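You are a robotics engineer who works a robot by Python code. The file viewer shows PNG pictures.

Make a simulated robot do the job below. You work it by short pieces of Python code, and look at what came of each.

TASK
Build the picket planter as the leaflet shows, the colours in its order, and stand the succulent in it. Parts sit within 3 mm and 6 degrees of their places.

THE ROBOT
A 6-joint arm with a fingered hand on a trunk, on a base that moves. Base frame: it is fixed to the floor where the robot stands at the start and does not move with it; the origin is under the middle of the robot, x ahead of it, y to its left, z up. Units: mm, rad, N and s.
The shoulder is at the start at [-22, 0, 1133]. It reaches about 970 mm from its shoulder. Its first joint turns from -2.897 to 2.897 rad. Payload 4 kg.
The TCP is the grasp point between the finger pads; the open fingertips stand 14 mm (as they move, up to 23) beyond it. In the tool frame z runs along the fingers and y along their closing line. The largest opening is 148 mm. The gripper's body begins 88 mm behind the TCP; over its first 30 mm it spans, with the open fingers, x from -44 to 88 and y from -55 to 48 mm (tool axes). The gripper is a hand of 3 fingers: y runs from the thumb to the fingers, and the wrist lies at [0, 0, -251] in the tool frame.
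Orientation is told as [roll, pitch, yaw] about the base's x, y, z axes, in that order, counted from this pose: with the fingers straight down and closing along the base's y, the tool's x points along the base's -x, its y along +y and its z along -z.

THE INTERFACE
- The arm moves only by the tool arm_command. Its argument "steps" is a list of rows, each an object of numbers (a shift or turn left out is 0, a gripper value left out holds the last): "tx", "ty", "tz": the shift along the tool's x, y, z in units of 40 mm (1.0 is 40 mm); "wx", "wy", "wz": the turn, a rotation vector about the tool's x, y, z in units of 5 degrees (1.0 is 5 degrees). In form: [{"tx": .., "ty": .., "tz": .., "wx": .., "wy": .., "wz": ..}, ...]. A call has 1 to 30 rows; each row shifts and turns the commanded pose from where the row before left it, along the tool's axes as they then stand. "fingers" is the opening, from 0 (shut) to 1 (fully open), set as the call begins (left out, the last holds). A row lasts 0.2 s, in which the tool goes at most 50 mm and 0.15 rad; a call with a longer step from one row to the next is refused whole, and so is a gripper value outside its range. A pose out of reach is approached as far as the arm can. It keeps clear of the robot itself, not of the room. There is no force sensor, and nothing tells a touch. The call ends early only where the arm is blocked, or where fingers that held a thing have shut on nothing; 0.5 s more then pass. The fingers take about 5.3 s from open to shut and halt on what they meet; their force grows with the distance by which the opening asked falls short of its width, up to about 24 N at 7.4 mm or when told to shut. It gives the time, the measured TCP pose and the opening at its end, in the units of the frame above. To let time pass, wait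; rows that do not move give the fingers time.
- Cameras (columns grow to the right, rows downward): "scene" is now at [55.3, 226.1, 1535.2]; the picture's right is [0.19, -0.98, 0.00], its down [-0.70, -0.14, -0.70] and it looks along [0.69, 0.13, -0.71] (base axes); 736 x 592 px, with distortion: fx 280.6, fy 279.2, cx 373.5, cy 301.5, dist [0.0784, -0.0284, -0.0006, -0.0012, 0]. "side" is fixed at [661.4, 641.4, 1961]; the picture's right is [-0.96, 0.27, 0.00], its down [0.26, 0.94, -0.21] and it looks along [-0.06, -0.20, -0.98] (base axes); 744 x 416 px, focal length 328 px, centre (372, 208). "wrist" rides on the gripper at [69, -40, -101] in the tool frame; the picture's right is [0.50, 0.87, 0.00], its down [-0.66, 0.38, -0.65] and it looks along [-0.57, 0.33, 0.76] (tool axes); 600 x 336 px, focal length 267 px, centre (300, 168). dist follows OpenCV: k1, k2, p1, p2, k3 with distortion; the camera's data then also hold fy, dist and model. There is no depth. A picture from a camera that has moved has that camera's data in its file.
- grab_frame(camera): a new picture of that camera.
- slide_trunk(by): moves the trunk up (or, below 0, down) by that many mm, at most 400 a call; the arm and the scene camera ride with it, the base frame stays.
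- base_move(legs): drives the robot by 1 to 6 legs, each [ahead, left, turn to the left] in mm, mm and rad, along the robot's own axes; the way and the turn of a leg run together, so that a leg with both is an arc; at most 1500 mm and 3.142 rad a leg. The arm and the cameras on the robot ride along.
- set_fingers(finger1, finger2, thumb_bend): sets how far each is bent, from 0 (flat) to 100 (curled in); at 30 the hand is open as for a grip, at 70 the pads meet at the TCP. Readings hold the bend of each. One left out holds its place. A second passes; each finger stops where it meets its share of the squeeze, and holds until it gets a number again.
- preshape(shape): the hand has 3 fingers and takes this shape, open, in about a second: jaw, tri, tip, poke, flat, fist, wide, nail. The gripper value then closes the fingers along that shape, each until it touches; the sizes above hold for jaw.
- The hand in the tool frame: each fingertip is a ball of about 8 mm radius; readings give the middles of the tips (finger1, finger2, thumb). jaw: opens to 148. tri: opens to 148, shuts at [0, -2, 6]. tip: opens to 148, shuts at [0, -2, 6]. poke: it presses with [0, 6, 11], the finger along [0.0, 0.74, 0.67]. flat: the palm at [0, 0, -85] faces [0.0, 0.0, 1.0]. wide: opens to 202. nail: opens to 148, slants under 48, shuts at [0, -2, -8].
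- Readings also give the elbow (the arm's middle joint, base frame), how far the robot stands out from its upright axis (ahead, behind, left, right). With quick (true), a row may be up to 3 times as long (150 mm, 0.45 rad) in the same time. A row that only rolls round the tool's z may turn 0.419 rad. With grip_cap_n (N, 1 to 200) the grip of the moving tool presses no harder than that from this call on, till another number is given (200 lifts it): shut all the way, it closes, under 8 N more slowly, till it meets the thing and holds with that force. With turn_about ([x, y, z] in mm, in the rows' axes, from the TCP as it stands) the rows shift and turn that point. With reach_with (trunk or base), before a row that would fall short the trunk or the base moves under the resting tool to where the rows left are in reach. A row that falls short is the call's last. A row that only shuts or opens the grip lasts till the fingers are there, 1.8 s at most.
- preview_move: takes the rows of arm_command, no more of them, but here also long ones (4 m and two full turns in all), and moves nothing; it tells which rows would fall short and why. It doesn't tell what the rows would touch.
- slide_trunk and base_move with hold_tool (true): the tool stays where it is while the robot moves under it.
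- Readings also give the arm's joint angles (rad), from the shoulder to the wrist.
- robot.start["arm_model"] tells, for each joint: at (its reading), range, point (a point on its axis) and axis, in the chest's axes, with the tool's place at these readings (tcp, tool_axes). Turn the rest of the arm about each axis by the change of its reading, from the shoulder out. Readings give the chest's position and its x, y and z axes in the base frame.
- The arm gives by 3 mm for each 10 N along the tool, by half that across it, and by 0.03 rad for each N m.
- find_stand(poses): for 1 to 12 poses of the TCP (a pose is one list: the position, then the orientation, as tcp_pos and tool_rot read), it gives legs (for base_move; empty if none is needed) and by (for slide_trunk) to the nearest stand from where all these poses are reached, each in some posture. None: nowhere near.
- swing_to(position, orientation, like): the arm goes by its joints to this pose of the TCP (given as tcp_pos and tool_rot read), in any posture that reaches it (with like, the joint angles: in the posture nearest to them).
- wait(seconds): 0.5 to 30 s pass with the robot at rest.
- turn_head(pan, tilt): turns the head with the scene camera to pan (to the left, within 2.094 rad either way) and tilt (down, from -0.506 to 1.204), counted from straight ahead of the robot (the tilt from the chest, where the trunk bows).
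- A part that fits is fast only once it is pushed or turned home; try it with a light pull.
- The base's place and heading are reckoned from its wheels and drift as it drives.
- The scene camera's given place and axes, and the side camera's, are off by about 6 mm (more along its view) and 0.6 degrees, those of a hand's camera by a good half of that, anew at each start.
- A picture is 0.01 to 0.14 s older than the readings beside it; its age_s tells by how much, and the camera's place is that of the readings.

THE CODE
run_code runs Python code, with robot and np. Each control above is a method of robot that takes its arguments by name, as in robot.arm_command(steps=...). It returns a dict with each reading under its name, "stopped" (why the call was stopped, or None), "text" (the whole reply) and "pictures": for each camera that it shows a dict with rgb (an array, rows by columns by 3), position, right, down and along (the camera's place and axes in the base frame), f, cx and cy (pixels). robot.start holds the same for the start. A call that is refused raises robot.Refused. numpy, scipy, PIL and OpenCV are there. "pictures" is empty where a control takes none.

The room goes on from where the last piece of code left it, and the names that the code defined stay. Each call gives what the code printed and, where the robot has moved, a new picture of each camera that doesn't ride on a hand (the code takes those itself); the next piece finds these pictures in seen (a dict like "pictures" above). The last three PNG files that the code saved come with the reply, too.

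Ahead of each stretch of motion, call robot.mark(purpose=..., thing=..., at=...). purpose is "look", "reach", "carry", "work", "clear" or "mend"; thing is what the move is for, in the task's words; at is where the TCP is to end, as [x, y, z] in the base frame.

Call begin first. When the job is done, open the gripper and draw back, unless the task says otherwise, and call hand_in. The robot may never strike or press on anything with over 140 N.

Request:
begin()

```text
The code runs in /workdir/runs/start0.
t: 0.0
tcp_pos: [450.9, 16.1, 1113.6]
tool_rot: [0.001, 0.0, 0.0]
finger_gap: 148.0
shape: jaw
bend: [30.0, 30.0, 30.0]
fingertips: [[70.8, 41.0, 6.2], [-70.8, 40.8, 5.4], [0.5, -82.4, 5.9]]
joint angles: [-0.038, 0.168, 0.0, 1.726, -0.005, 1.122, -1.531]
elbow: [124.7, 2.3, 1479.1]
trunk travel left (down, up): [-281.0, 35.0]
robot x, y, heading: [-3.4, 0.3, 0.003]
stands out: [533.0, 273.0, 338.0, 260.0]
chest position: [-51.6, 0.6, 1136.3]
chest axes: [[0.9922, 0.0, -0.1249], [0.0, 1.0, 0.0], [0.1249, 0.0, 0.9922]]
head pan, tilt: [0.19, 0.794]
at 0 s; pictures: scene, side
```

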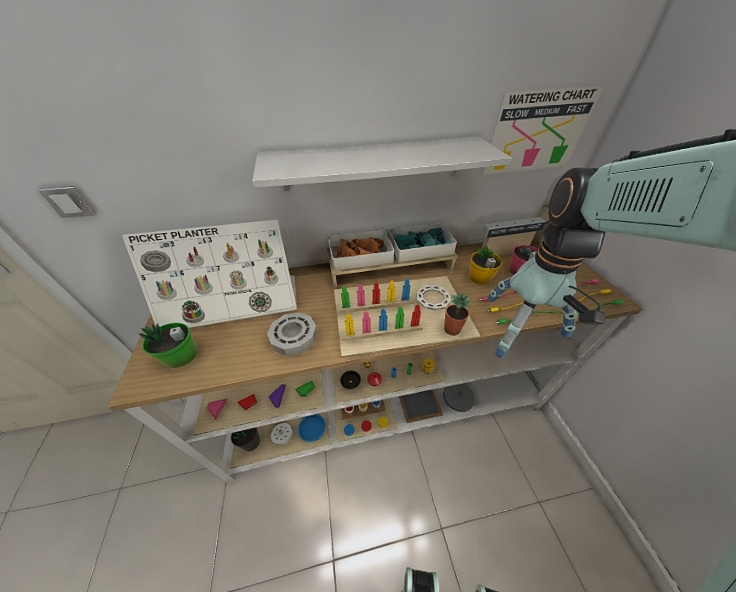

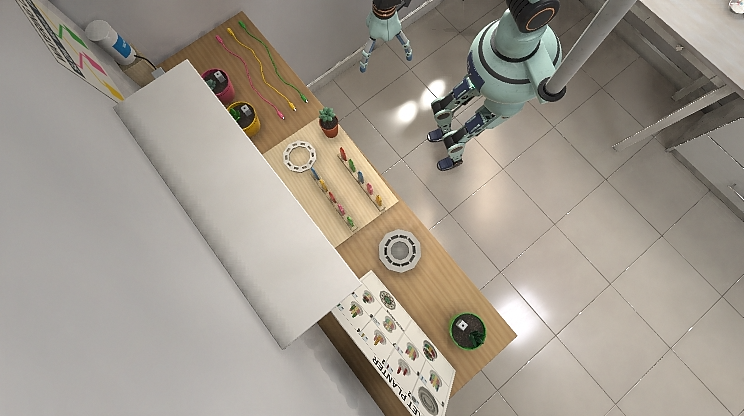

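```python
from PIL import Image
import cv2, json
print(robot.start.keys())
for k,v in robot.start.items():
    if k not in('pictures','text'): print(k,v)
P=robot.start['pictures']
for c in P: print(c,{k:v for k,v in P[c].items() if k!='rgb'})
def crop(p,box,s,name):
    im=Image.fromarray(p['rgb'] if isinstance(p,dict) else p).crop(box)
    im=im.resize((int(im.width*s),int(im.height*s)),Image.BICUBIC); im.save(name)
crop(P['scene'],(110,205,310,345),6,'a.png')
crop(P['scene'],(255,255,495,370),6,'b.png')
crop(P['side'],(260,90,480,416),4,'c.png')
```

```text
dict_keys(['stopped', 'text', 't', 'tcp_pos', 'tool_rot', 'finger_gap', 'shape', 'bend', 'fingertips', 'joint angles', 'elbow', 'trunk travel left (down, up)', 'robot x, y, heading', 'stands out', 'chest position', 'chest axes', 'head pan, tilt', 'pictures', 'arm_model'])
stopped None
t 0.0
tcp_pos [450.9, 16.1, 1113.6]
tool_rot [0.001, 0.0, 0.0]
finger_gap 148.0
shape jaw
bend [30.0, 30.0, 30.0]
fingertips [[70.8, 41.0, 6.2], [-70.8, 40.8, 5.4], [0.5, -82.4, 5.9]]
joint angles [-0.038, 0.168, 0.0, 1.726, -0.005, 1.122, -1.531]
elbow [124.7, 2.3, 1479.1]
trunk travel left (down, up) [-281.0, 35.0]
robot x, y, heading [-3.4, 0.3, 0.003]
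stands out [533.0, 273.0, 338.0, 260.0]
chest position [-51.6, 0.6, 1136.3]
chest axes [[0.9922, 0.0, -0.1249], [0.0, 1.0, 0.0], [0.1249, 0.0, 0.9922]]
head pan, tilt [0.19, 0.794]
arm_model {'at': [-0.03805, 0.16808, 0.0, 1.72578, -0.00541, 1.12242, -1.53065], 'range': [[-2.86234, 2.86234], [-1.46608, 2.05949], [0.0, 0.0], [0.03491, 2.56563], [-2.86234, 2.86234], [-2.00713, 2.00713], [-3.00197, 3.00197]], 'point': [[30.0, 0.0, -167.5], [30.0, 0.0, 0.0], [48.8, 0.7, 110.7], [130.0, 3.8, 362.8], [246.9, 8.3, 363.7], [469.6, 16.8, 289.1], [478.3, 16.8, 219.7]], 'axis': [[0.0, 0.0, -1.0], [-0.0381, 0.9993, 0.0], [0.0, 0.0, 0.0], [-0.0381, 0.9993, 0.0], [0.9476, 0.0361, -0.3174], [-0.0398, 0.9992, -0.0051], [0.1253, -0.0001, -0.9921]], 'slides': [False, False, False, False, False, False, False], 'tcp': [501.0, 16.7, 40.4], 'tool_axes': [[-0.9921, 0.0, -0.1253], [0.0, 1.0, 0.0], [0.1253, -0.0001, -0.9921]]}
scene {'position': array([  55.3,  226.1, 1535.2]), 'right': array([ 0.1892, -0.9819,  0.    ]), 'down': array([-0.7006, -0.135 , -0.7007]), 'along': array([ 0.688 ,  0.1326, -0.7135]), 'f': 280.6, 'cx': 373.5, 'cy': 301.5, 'fy': 279.2, 'dist': array([ 0.0784, -0.0284, -0.0006, -0.0012,  0.    ]), 'model': 'radial', 'age_s': 0.039}
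wrist {'position': array([ 380.8,  -22.6, 1216. ]), 'right': array([-0.5012,  0.8653, -0.0024]), 'down': array([0.6534, 0.3801, 0.6546]), 'along': array([ 0.5674,  0.3265, -0.756 ]), 'f': 266.8, 'cx': 300.0, 'cy': 168.0, 'age_s': 0.016}
side {'position': array([ 661.4,  641.4, 1961. ]), 'right': array([-0.9631,  0.2691,  0.    ]), 'down': array([ 0.2631,  0.9417, -0.2099]), 'along': array([-0.0565, -0.2021, -0.9777]), 'f': 328.1, 'cx': 372.0, 'cy': 208.0, 'age_s': 0.028}
at 0 s; pictures: a.png, b.png, c.png
```

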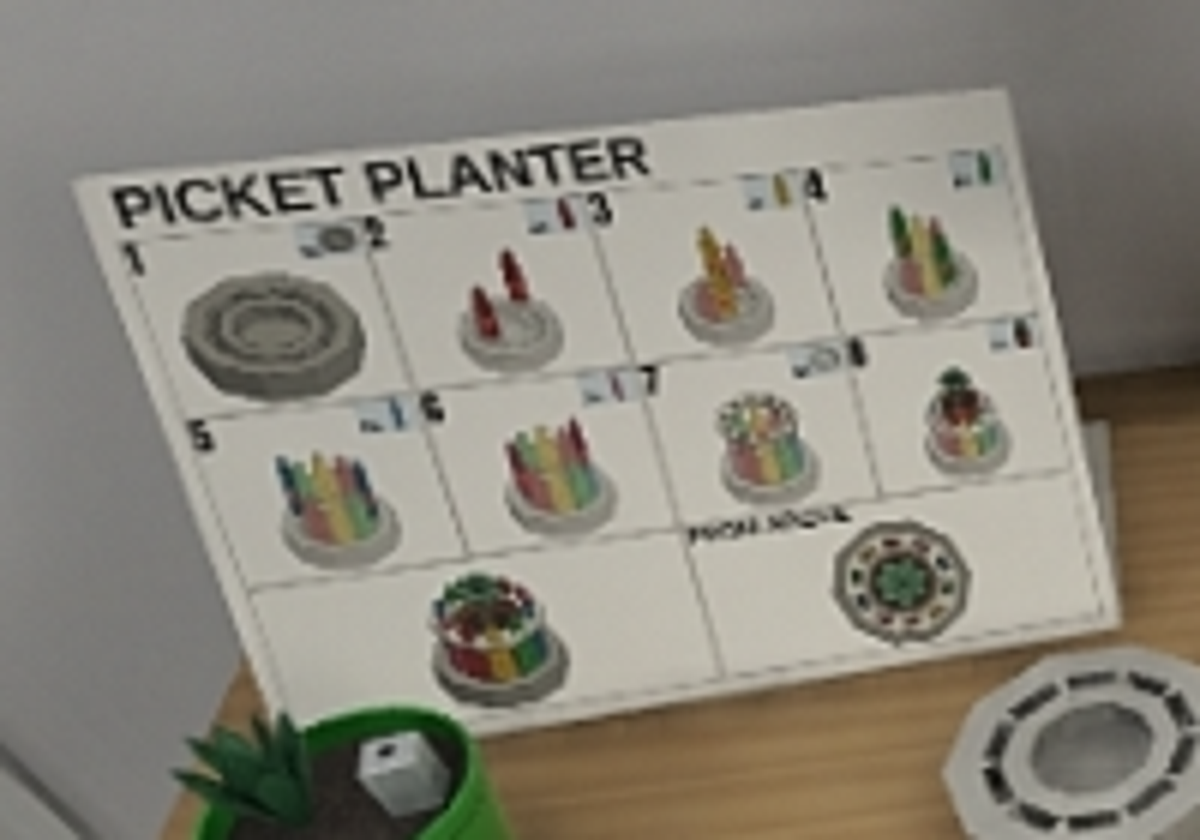

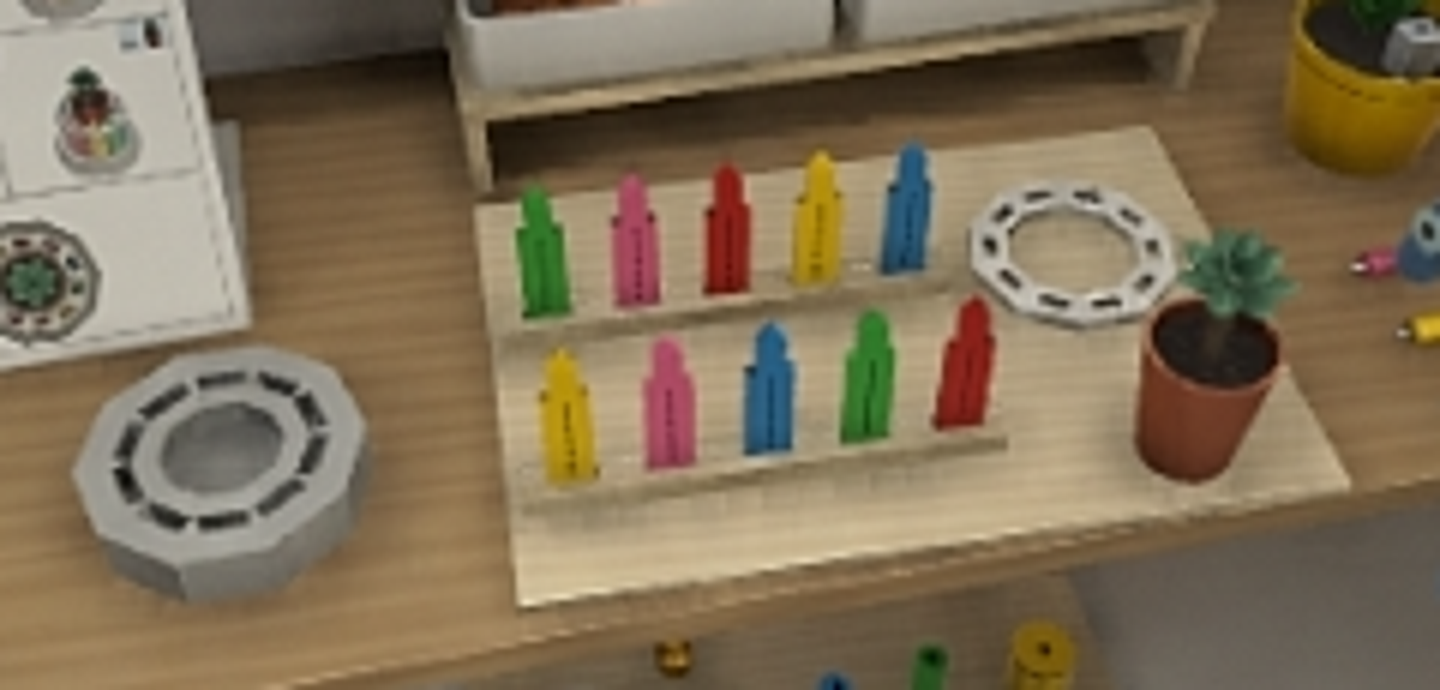

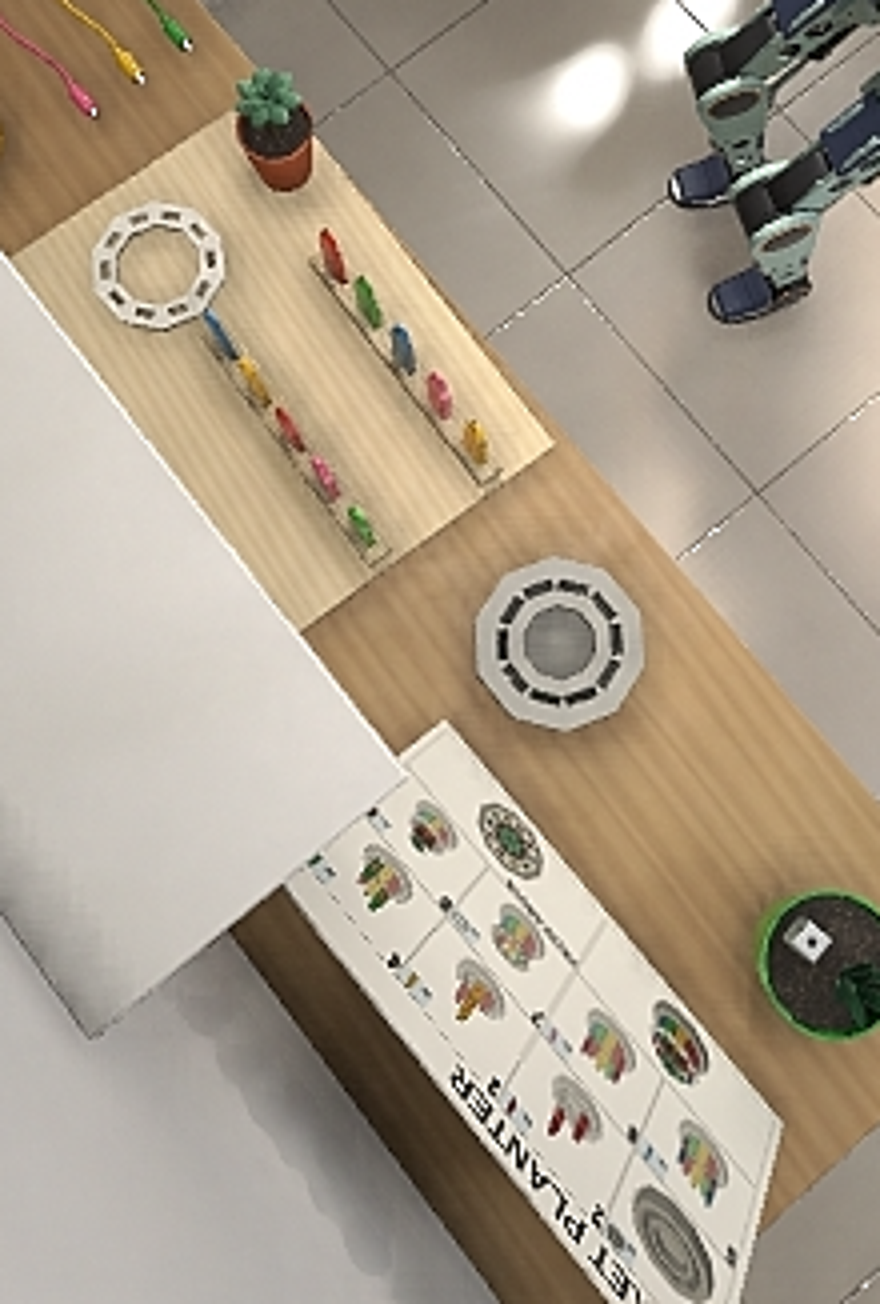

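```python
from scipy.spatial.transform import Rotation as Rot
from scipy.optimize import least_squares
np.set_printoptions(precision=2,suppress=True,linewidth=160)
def camR(p):
    M=np.array([p['right'],p['down'],p['along']],float)
    u,s,vt=np.linalg.svd(M); return u@vt
def Kof(p): return np.array([[p['f'],0,p['cx']],[0,p.get('fy',p['f']),p['cy']],[0,0,1.]])
# pixel convention: continuous coords, pixel (i) covers [i,i+1]
def ray(p,uv):
    uv=np.array(uv,float).reshape(-1,1,2)
    n=cv2.undistortPoints(uv,Kof(p),np.array(p.get('dist',np.zeros(5)),float)).reshape(-1,2)
    d=np.c_[n,np.ones(len(n))]@camR(p)
    d/=np.linalg.norm(d,axis=1)[:,None]
    return d if len(d)>1 else d[0]
def proj(p,X):
    X=np.array(X,float); one=X.ndim==1; X=X.reshape(-1,3)
    c=(X-p['position'])@camR(p).T
    x=c[:,0]/c[:,2]; y=c[:,1]/c[:,2]
    k1,k2,p1,p2,k3=p.get('dist',np.zeros(5))
    r2=x*x+y*y; g=1+k1*r2+k2*r2**2+k3*r2**3
    xd=x*g+2*p1*x*y+p2*(r2+2*x*x); yd=y*g+p1*(r2+2*y*y)+2*p2*x*y
    uv=np.c_[p['f']*xd+p['cx'],p.get('fy',p['f'])*yd+p['cy']]
    return uv[0] if one else uv
def onz(p,uv,z):
    d=ray(p,uv); o=np.array(p['position'],float)
    return o+d*((z-o[2])/d[...,2])[...,None]
def tri(*obs):
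    A=np.zeros((3,3));b=np.zeros(3)
    for p,uv in obs:
        d=ray(p,uv);M=np.eye(3)-np.outer(d,d);A+=M;b+=M@p['position']
    X=np.linalg.solve(A,b)
    return X,[np.round(proj(p,X)-uv,1) for p,uv in obs]
S0=P['scene'];D0=P['side']
b=lambda x,y:np.array([255+x/6,255+y/6]); c=lambda x,y:np.array([260+x/4,90+y/4]); a=lambda x,y:np.array([110+x/6,205+y/6])
for n,u,v in [('tray FL',b(520,606),c(555,442)),('tray BL',b(475,205),c(300,630)),('base',b(220,450),c(560,642)),('ring',b(1075,250),c(160,266)),
 ('Y front tip',b(560,347),c(472,422)),('R front tip',b(977,296),c(324,230)),('B back tip',b(913,141),c(207,312)),('G back tip',b(535,184),c(355,508)),
 ('plant',b(1238,265),c(268,95)),('leaf BR',a(1120,625),c(445,720)),('table FL',(109,406),(517,336)),('shelf FL',(252,181),(362,283)),('shelf FR',(512,158),(187,59)),('shelf BL',(257,152),(283,349)),('table FR',(641,309),(243,11))]:
    print(n,*tri((S0,np.array(u,float)),(D0,np.array(v,float))))
Image.fromarray(P['wrist']['rgb']).resize((1200,672),Image.BICUBIC).save('a.png')
```

```text
tray FL [497.   406.71 827.82] [array([ 0.1, -0. ]), array([0.1, 0.1])]
tray BL [755.67 507.09 843.62] [array([-0.5,  0.2]), array([-0.4, -0.4])]
base [545.93 578.02 850.47] [array([-0.1,  0. ]), array([-0.1, -0. ])]
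ring [797.79 150.54 831.1 ] [array([-0.4,  0.2]), array([-0.3, -0.4])]
Y front tip [572.05 397.4  939.79] [array([ 0.5, -0.2]), array([0.3, 0.4])]
R front tip [645.72 205.36 937.48] [array([ 0.4, -0.2]), array([0.2, 0.3])]
B back tip [755.86 248.86 937.9 ] [array([ 0.3, -0.1]), array([0.2, 0.3])]
G back tip [680.64 439.54 940.58] [array([ 0.3, -0.1]), array([0.2, 0.2])]
plant [661.49  87.96 965.03] [array([-0.1,  0. ]), array([-0. , -0.1])]
leaf BR [656.75 612.89 820.9 ] [array([-0.3,  0.1]), array([-0.2, -0.2])]
table FL [253.78 946.45 817.89] [array([-1.2,  0.3]), array([-0.7, -0.3])]
shelf FL [ 684.06  645.46 1243.73] [array([ 0.3, -0. ]), array([0.3, 0.2])]
shelf FR [ 959.24    8.08 1244.13] [array([ 0.4, -0.3]), array([0.2, 0.5])]
shelf BL [ 875.53  728.71 1241.47] [array([ 0., -0.]), array([0., 0.])]
table FR [ 881.56 -528.66  818.36] [array([ 0.4, -0.1]), array([0.1, 0.3])]
at 0 s; pictures: a.png
```

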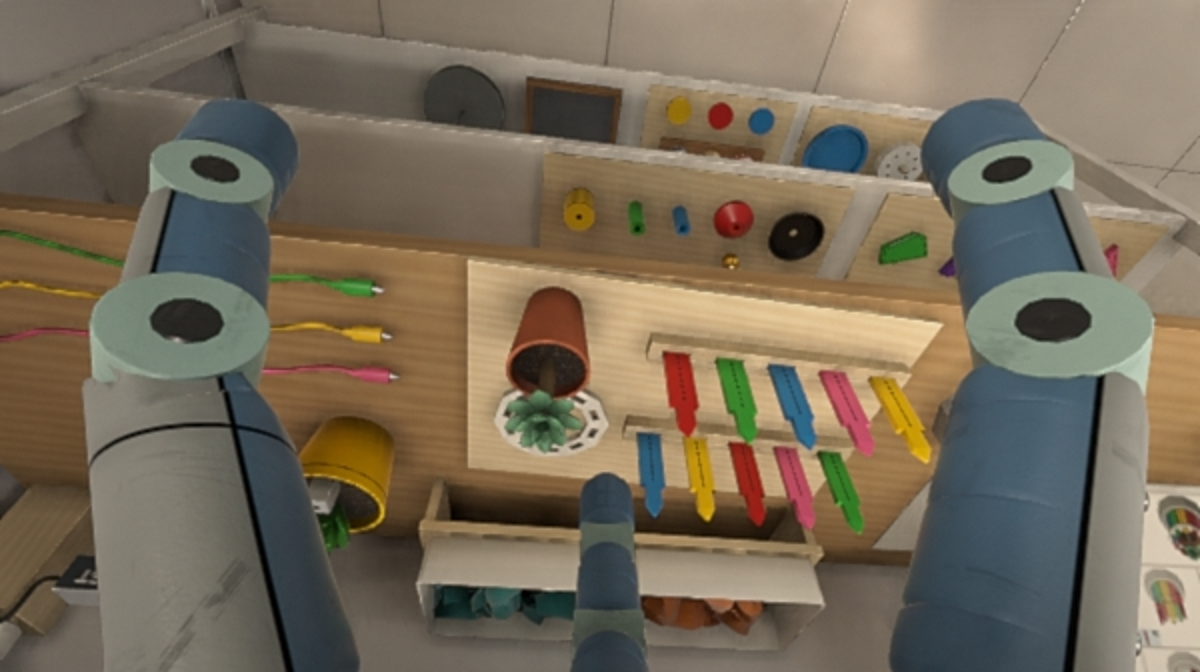

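```python
th=0.40
U=np.array([np.cos(th),np.sin(th),0]);V=np.array([-np.sin(th),np.cos(th),0]);Z=np.array([0,0,1.])
tgt=(265*U+100*V)[:2]
Vm=np.array([[np.sin(th),-(1-np.cos(th))],[1-np.cos(th),np.sin(th)]])/th
al=np.linalg.solve(Vm,tgt);print(tgt,al)
robot.mark(purpose="reach",thing="pickets of the planter",at=[float(x) for x in (719*U+116*V+1113*Z)])
r=robot.base_move(legs=[[float(al[0]),float(al[1]),th]])
print(r['text'])
LOG=[]
def snap(tag,cam='wrist'):
    g=robot.grab_frame(camera=cam)
    p=dict(g['pictures'][cam]); p['tag']=tag; p['cam']=cam
    p['rd']={k:v for k,v in g.items() if k not in('pictures',)}
    p['last']={k:v for k,v in r.items() if k not in('pictures',)}
    LOG.append(p); return p
w1=snap('after base');print(w1['rd'])
def show(p,name='a.png',s=2): crop(p,(0,0,p['rgb'].shape[1],p['rgb'].shape[0]),s,name)
show(w1)
s1=snap('after base','scene')
```

```text
[205.14 195.3 ] [241.46 151.66]
t: 2.3
tcp_pos: [610.7, 382.0, 1113.0]
tool_rot: [0.0, 0.0, 0.399]
finger_gap: 148.0
shape: jaw
bend: [30.0, 30.0, 30.0]
fingertips: [[70.8, 41.0, 6.2], [-70.8, 40.8, 5.4], [0.5, -82.4, 5.9]]
joint angles: [-0.038, 0.168, 0.0, 1.726, -0.005, 1.122, -1.531]
elbow: [312.7, 243.8, 1476.4]
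trunk travel left (down, up): [-281.0, 35.0]
robot x, y, heading: [204.6, 194.2, 0.396]
stands out: [533.0, 273.0, 339.0, 260.0]
chest position: [154.4, 173.7, 1136.4]
chest axes: [[0.9142, 0.3855, -0.1252], [-0.3886, 0.9214, -0.0002], [0.1153, 0.0488, 0.9921]]
head pan, tilt: [0.19, 0.794]
{'stopped': None, 'text': 'taken', 'taken': ''}
at 2 s; pictures: scene, side, a.png
```

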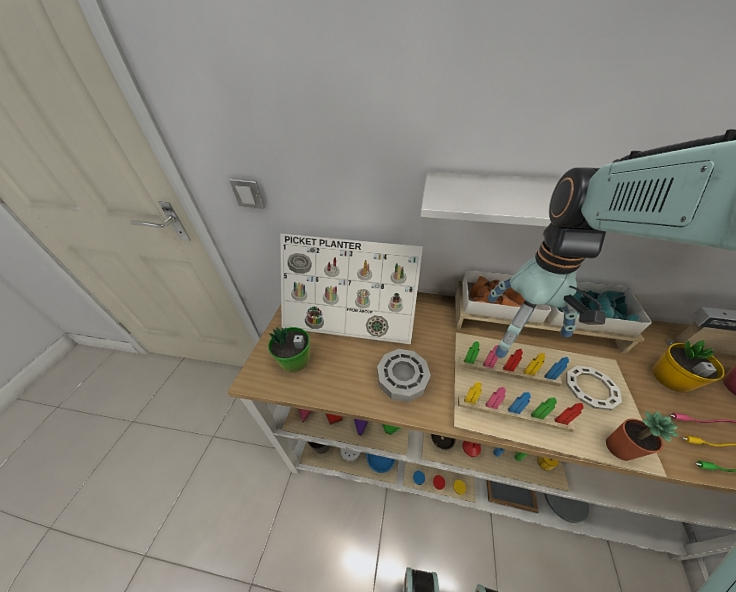

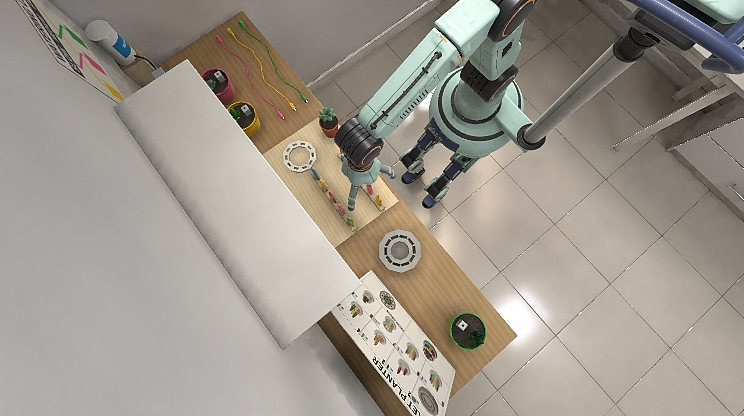

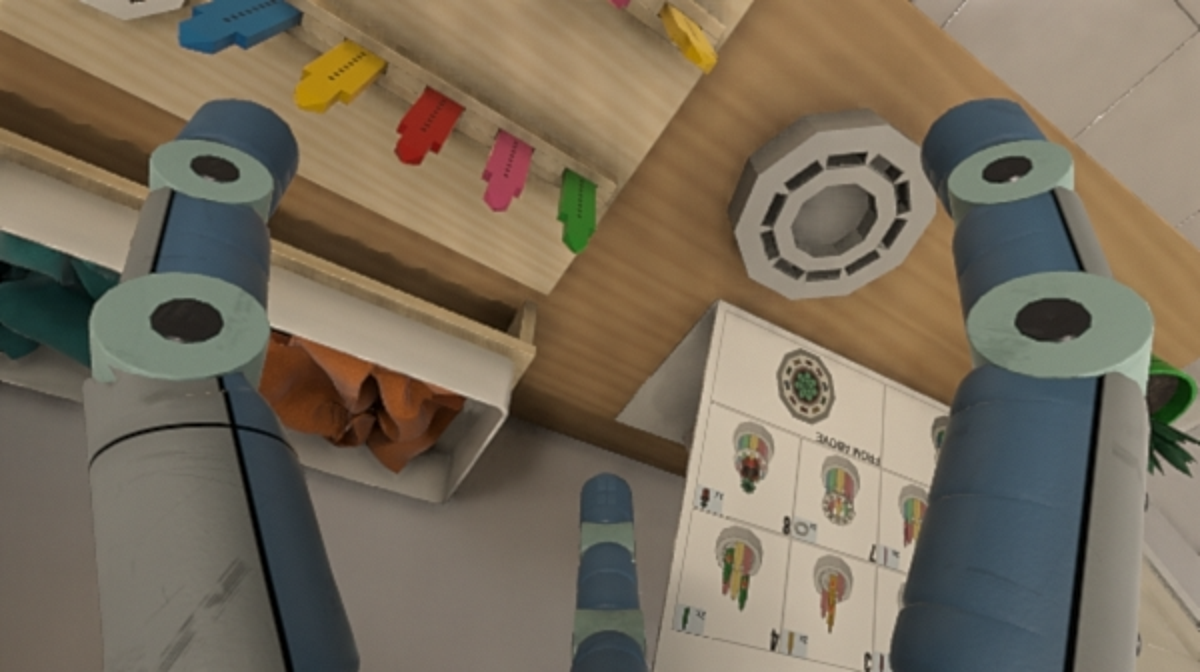

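```python
def snap(tag,cam='wrist',n=4):
    ims=[]
    for i in range(n):
        g=robot.grab_frame(camera=cam); ims.append(g['pictures'][cam]['rgb'].astype(float))
    p=dict(g['pictures'][cam]); p['tag']=tag; p['cam']=cam
    p['rgb']=np.clip(np.mean(ims,0)+.5,0,255).astype(np.uint8)
    p['last']={k:v for k,v in r.items() if k not in('pictures',)}
    LOG.append(p); return p
w1=snap('after base',n=6); s1=snap('after base','scene',n=6); d1=snap('after base','side',n=6)
crop(s1,(272,228,432,348),9,'a.png')
Image.fromarray(w1['rgb']).crop((320,140,490,336)).rotate(180).resize((1020,1176),Image.LANCZOS).save('b.png')
crop(w1,(80,0,480,160),4,'c.png')
print({k:v for k,v in w1.items() if k not in('rgb','last')})
```

```text
{'position': array([ 562.8,  319.8, 1214.9]), 'right': array([-0.8,  0.6, -0. ]), 'down': array([0.46, 0.6 , 0.65]), 'along': array([ 0.4 ,  0.52, -0.76]), 'f': 266.8, 'cx': 300.0, 'cy': 168.0, 'age_s': 0.039, 'tag': 'after base', 'cam': 'wrist'}
at 2 s; pictures: a.png, b.png, c.png
```

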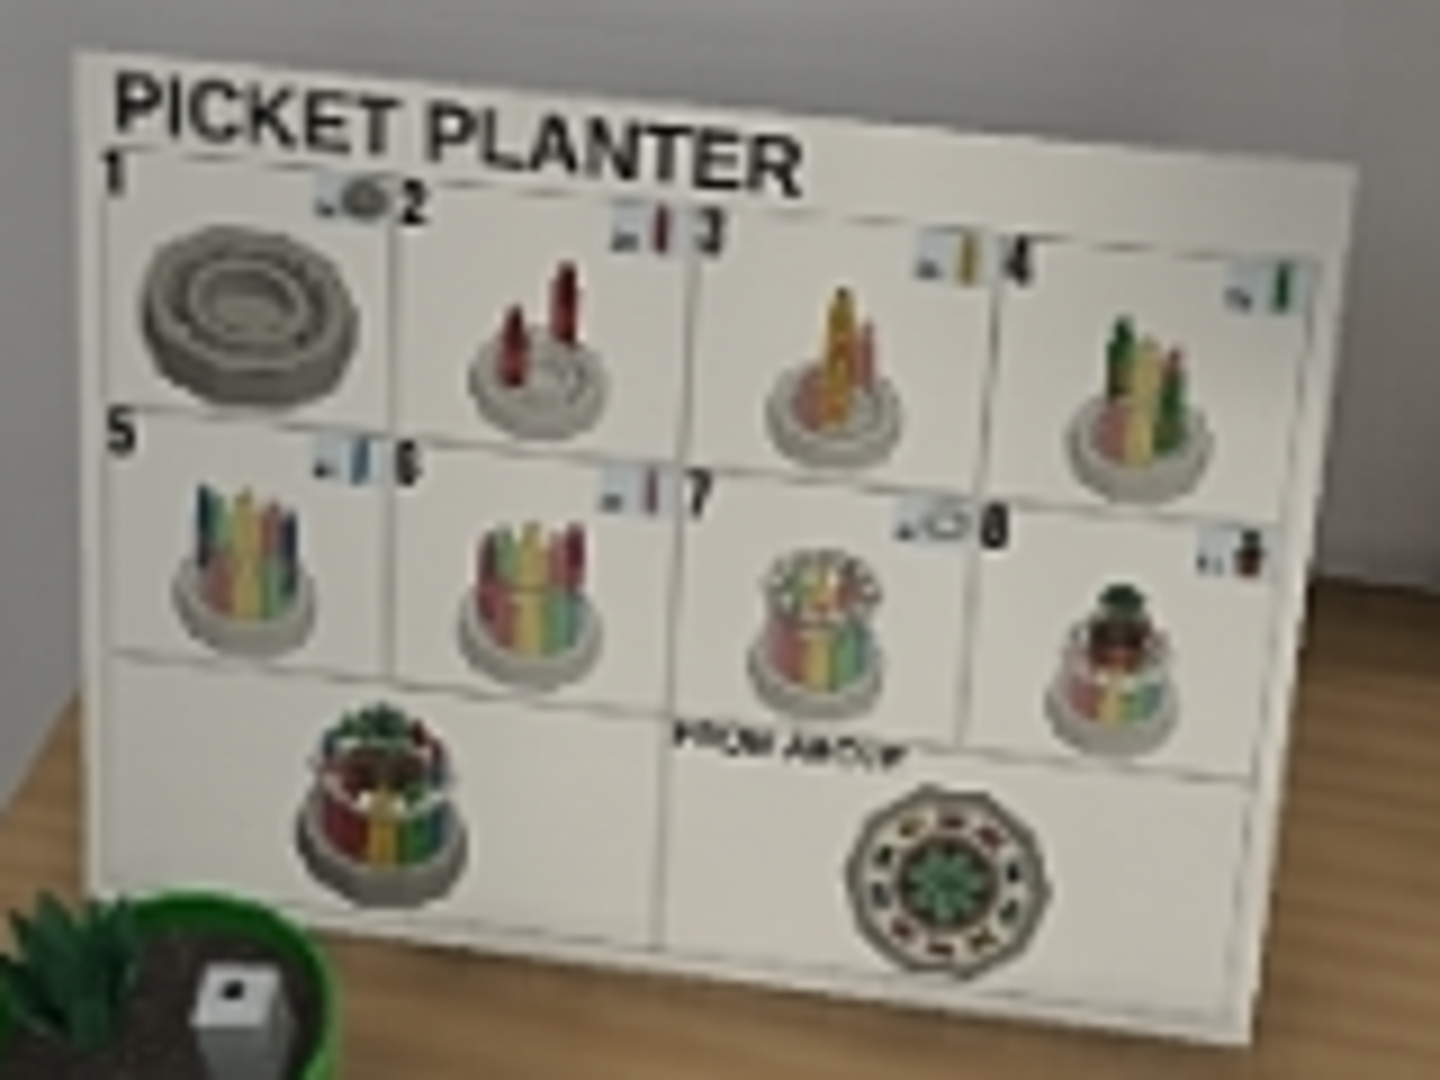

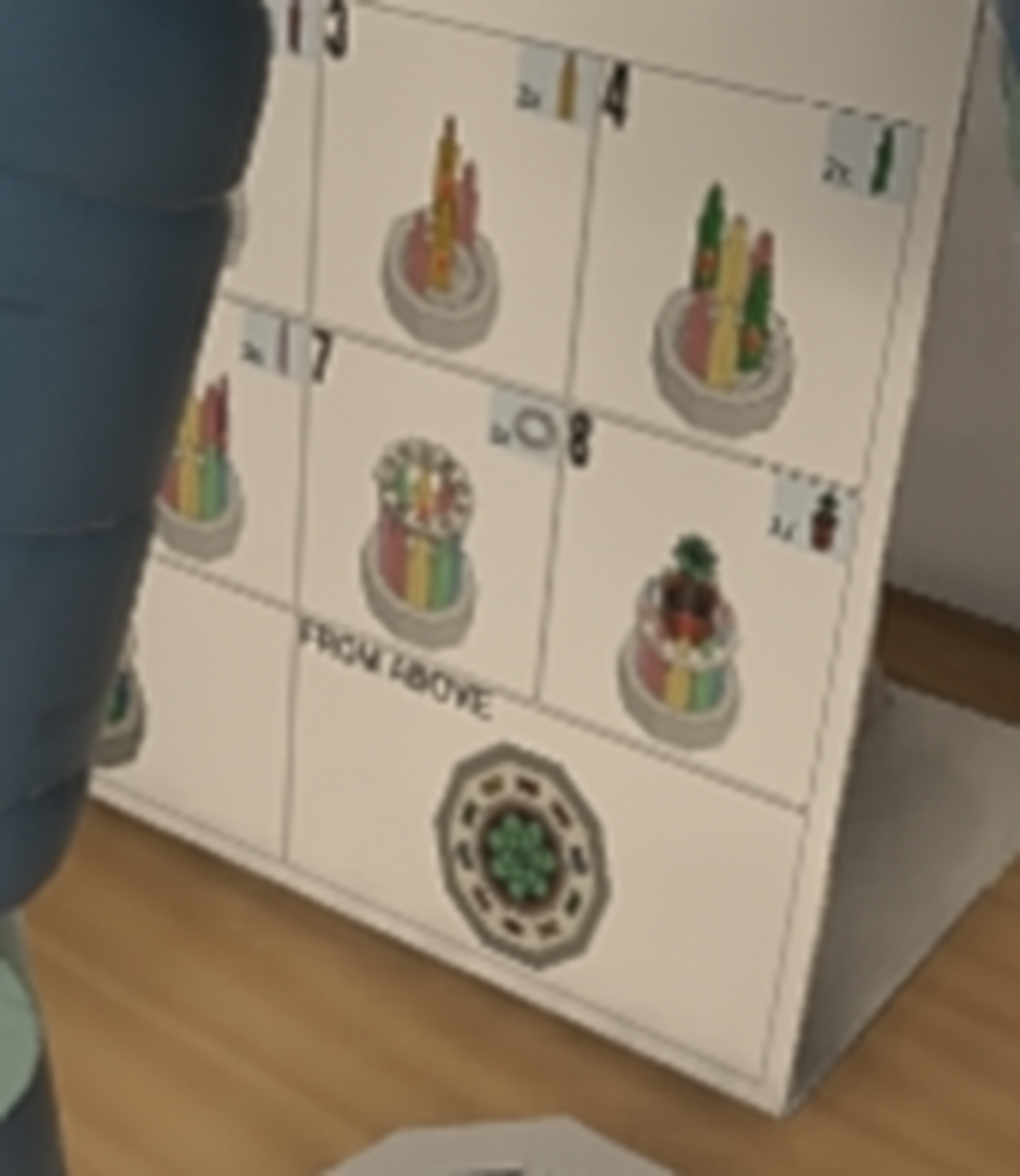

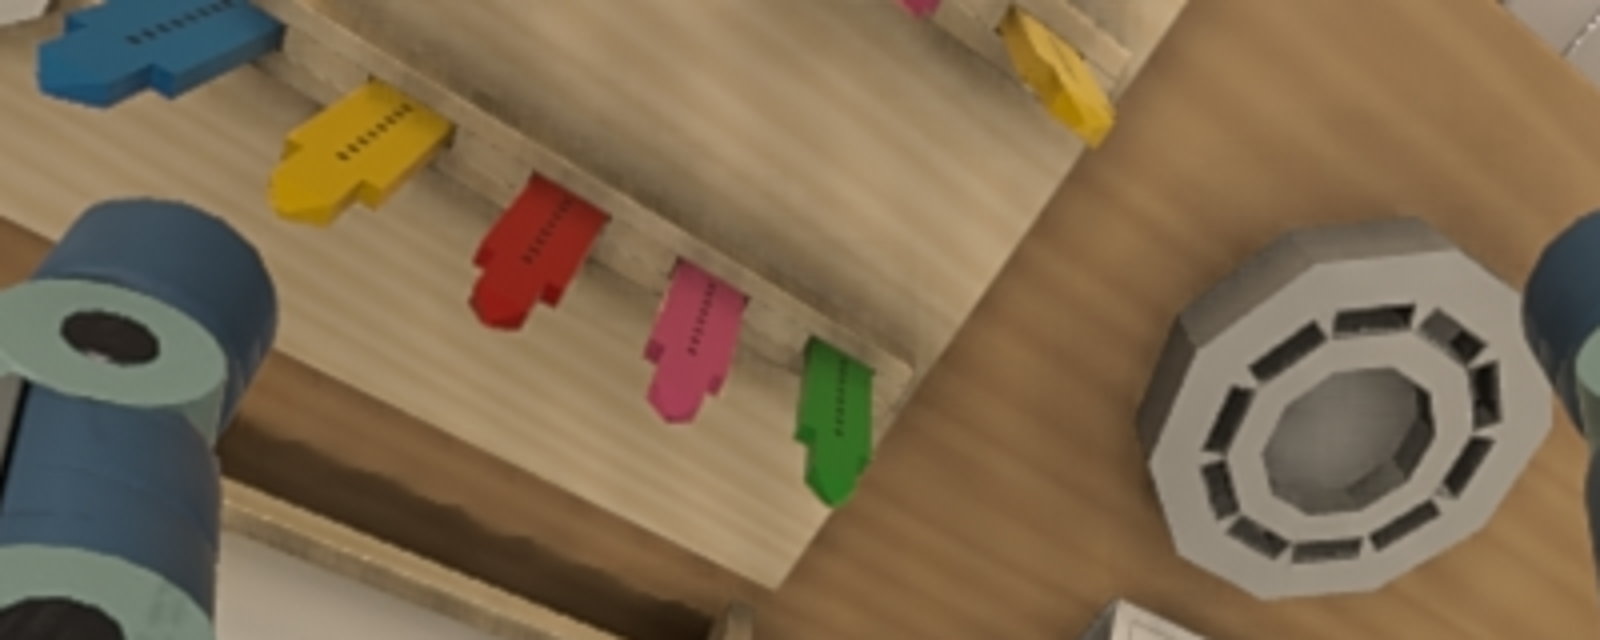

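```python
R0=np.diag([-1.,1,-1])
def Rof(rpy): return Rot.from_euler('xyz',rpy).as_matrix()@R0
def rpyof(R): return Rot.from_matrix(R@R0).as_euler('xyz')
def uvz(X): X=np.array(X); return np.stack([X@U,X@V,X@Z],-1)
cc=lambda x,y:np.array([80+x/4,y/4])
for n,uv in [('B',cc(45,85)),('Y',cc(280,208)),('R',cc(485,318)),('P',cc(668,414)),('G',cc(835,500)),('Yf',cc(1103,135))]:
    print(n,onz(w1,uv,939),uvz(onz(w1,uv,939)))
print('base',onz(w1,cc(1350,440),851))
Rt=Rof(r['tool_rot']);pt=np.array(r['tcp_pos'])
print(Rt.T@(w1['position']-pt)); np.set_printoptions(precision=4);print(camR(w1)@Rt)
Rt=Rof(robot.start['tool_rot']);pt=np.array(robot.start['tcp_pos'])
print(Rt.T@(P['wrist']['position']-pt)); print(camR(P['wrist'])@Rt);np.set_printoptions(precision=2)

def plan(p0,e0,wps,vmax=40.,wmax=0.14,blend=30.,nmin=2):
    """wps: list of (pos, rpy); yaw is unwrapped. Rounded corners, eased speed."""
    Q=[np.r_[p0,e0]]+[np.r_[p,e] for p,e in wps]
    Wt=np.r_[np.ones(3)/vmax,np.ones(3)/wmax]
    pts=[Q[0]]
    for i in range(1,len(Q)-1):
        a_,b_,c_=Q[i-1],Q[i],Q[i+1]
        bl=blend[i-1] if np.ndim(blend) else blend
        la=max(np.linalg.norm((b_-a_)[:3]),1e-6);lc=max(np.linalg.norm((c_-b_)[:3]),1e-6)
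        A=b_+(a_-b_)*min(.5,bl/la);C=b_+(c_-b_)*min(.5,bl/lc)
        for t in np.linspace(0,1,12): pts.append((1-t)**2*A+2*t*(1-t)*b_+t*t*C)
    pts.append(Q[-1]);pts=np.array(pts)
    d=np.diff(pts,axis=0)*Wt
    s=np.r_[0,np.cumsum(np.maximum(np.linalg.norm(d[:,:3],axis=1),np.linalg.norm(d[:,3:],axis=1))+1e-9)]
    n=nmin
    while True:
        w=np.minimum(1,np.minimum(np.arange(1,n+1),np.arange(n,0,-1))*0.38)
        if w.sum()>=s[-1]: break
        n+=1
    ss=np.cumsum(w)/w.sum()*s[-1]
    return np.array([[np.interp(x,s,pts[:,k]) for k in range(6)] for x in ss])
def rows_of(p0,e0,poses):
    p=np.array(p0,float);R=Rof(e0);rows=[]
    for q in poses:
        R2=Rof(q[3:]);t=R.T@(q[:3]-p)/40;w=Rot.from_matrix(R.T@R2).as_rotvec()/np.radians(5)
        rows.append(dict(zip(['tx','ty','tz','wx','wy','wz'],map(float,np.r_[t,w]))));p=q[:3];R=R2
    return rows
def cur():
    e=np.array(r['tool_rot'],float);q=r['joint angles']
    y=r['robot x, y, heading'][2]-q[0]-q[6]-np.pi/2
    e[2]+=2*np.pi*np.round((y-e[2])/(2*np.pi))
    return np.array(r['tcp_pos'],float),e
def brief(): print('t',r['t'],'tcp',r['tcp_pos'],'rot',r['tool_rot'],'gap',r['finger_gap'],'tips',r['fingertips'],'q',r['joint angles'],'chest',r['chest position'],'stopped',r['stopped'])
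p0,e0=cur()
hov=onz(w1,cc(485,318),939)+4*U;hov[2]=980
ps=plan(p0,e0,[(hov,[0,0,-1.2])]);print(len(ps))
print(robot.preview_move(steps=rows_of(p0,e0,ps))['text'])
crop(d1,(290,130,400,240),10,'a.png')
crop(s1,(450,150,690,470),4,'b.png')
```

```text
B [752.36 249.22 939.  ] [790.02 -63.44 939.  ]
Y [733.51 297.86 939.  ] [791.6 -11.3 939. ]
R [715.29 346.88 939.  ] [793.91  40.95 939.  ]
P [696.29 396.24 939.  ] [795.63  93.82 939.  ]
G [676.34 446.71 939.  ] [796.9  148.07 939.  ]
Yf [562.42 406.72 939.  ] [676.4 155.6 939. ]
base [540.52 584.56 851.  ]
[  68.3   -38.71 -101.9 ]
[[ 0.4991  0.8666  0.0008]
 [-0.6562  0.3785 -0.6528]
 [-0.566   0.3253  0.7575]]
[  70.1     -38.5976 -102.4386]
[[ 0.5011  0.8654  0.0032]
 [-0.6534  0.3808 -0.6542]
 [-0.5674  0.3258  0.7563]]
14
every row is in reach
fingertips at the last pose, as now bent (base frame): [[731.0, 431.0, 975.0], [782.0, 299.0, 975.0], [642.0, 320.0, 975.0]]
at 2 s; pictures: scene, side, a.png, b.png
```

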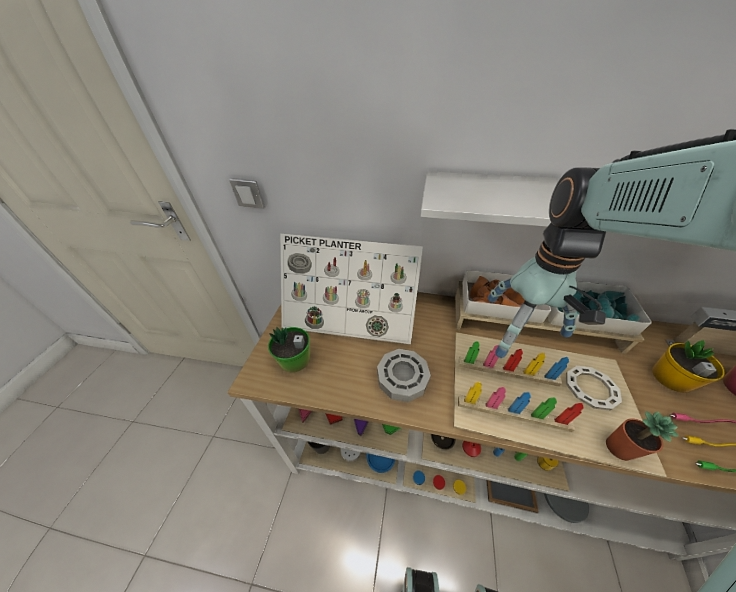

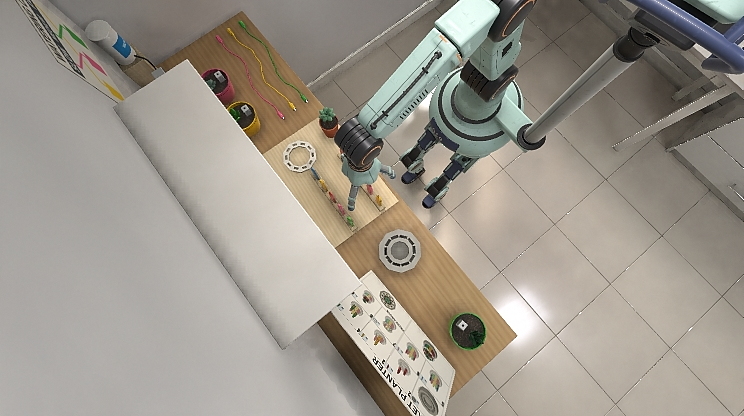

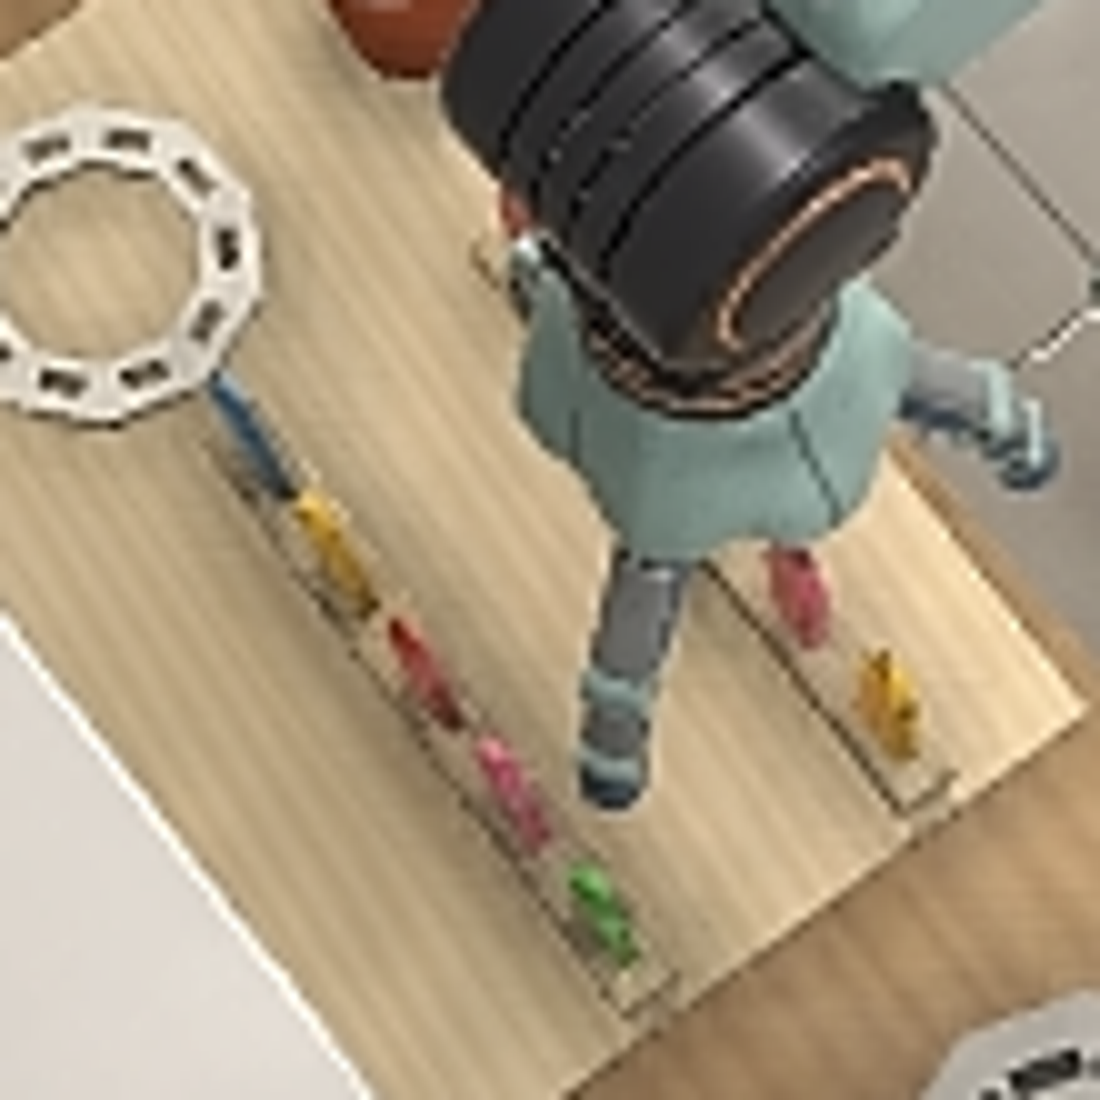

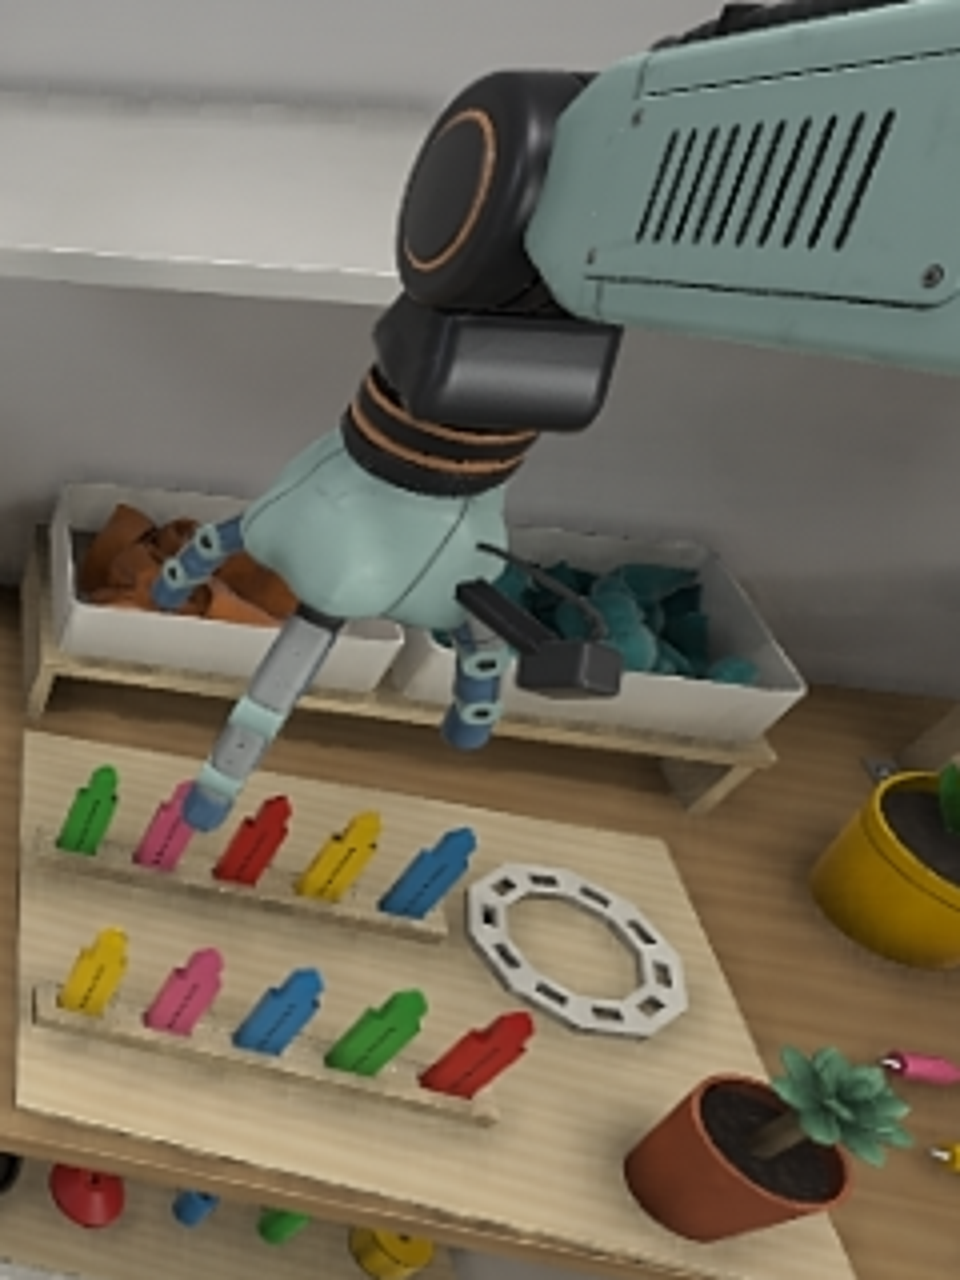

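```python
robot.mark(purpose="reach",thing="first red picket",at=[float(hov[0]),float(hov[1]),910.])
rows=rows_of(p0,e0,ps)
r=robot.arm_command(steps=rows[:7],fingers=0.33);brief();print(ps[6])
w2=snap('mid1')
r=robot.arm_command(steps=rows[7:]);brief();print(ps[-1])
w3=snap('hover red1')
def camtool(w):
    Rt=Rof(w['last']['tool_rot']);pt=np.array(w['last']['tcp_pos'])
    return Rt.T@(w['position']-pt),camR(w)@Rt
for w in (w1,w2,w3):
    t,M=camtool(w);print(t,Rot.from_matrix(camtool(w1)[1].T@M).as_rotvec()*1000)
show(w2,'a.png');show(w3,'b.png')
```

```text
t 4.2 tcp [665.4, 366.4, 1046.7] rot [0.0, 0.001, -0.404] gap 50.5 tips [[28.4, 15.6, 6.2], [-28.1, 16.0, 5.4], [0.4, -35.7, 5.6]] q [0.042, 0.346, 0.0, 1.662, 0.007, 1.012, -0.81] chest [154.4, 173.6, 1136.3] stopped None
[ 664.84  365.22 1046.5     0.      0.     -0.4 ]
t 6.1 tcp [717.0, 349.7, 981.5] rot [0.002, -0.001, -1.201] gap 47.5 tips [[26.9, 15.3, 6.4], [-27.0, 15.5, 6.1], [0.0, -33.0, 5.9]] q [0.103, 0.536, 0.0, 1.543, 0.016, 0.939, -0.082] chest [154.3, 173.6, 1136.3] stopped None
[718.98 348.44 980.     0.     0.    -1.2 ]
[  68.3   -38.71 -101.9 ] [0. 0. 0.]
[  69.47  -39.99 -100.13] [-0.1  -1.85 -2.12]
[  68.71  -38.97 -101.85] [-0.21 -1.83  1.56]
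at 6 s; pictures: scene, side, a.png, b.png
```

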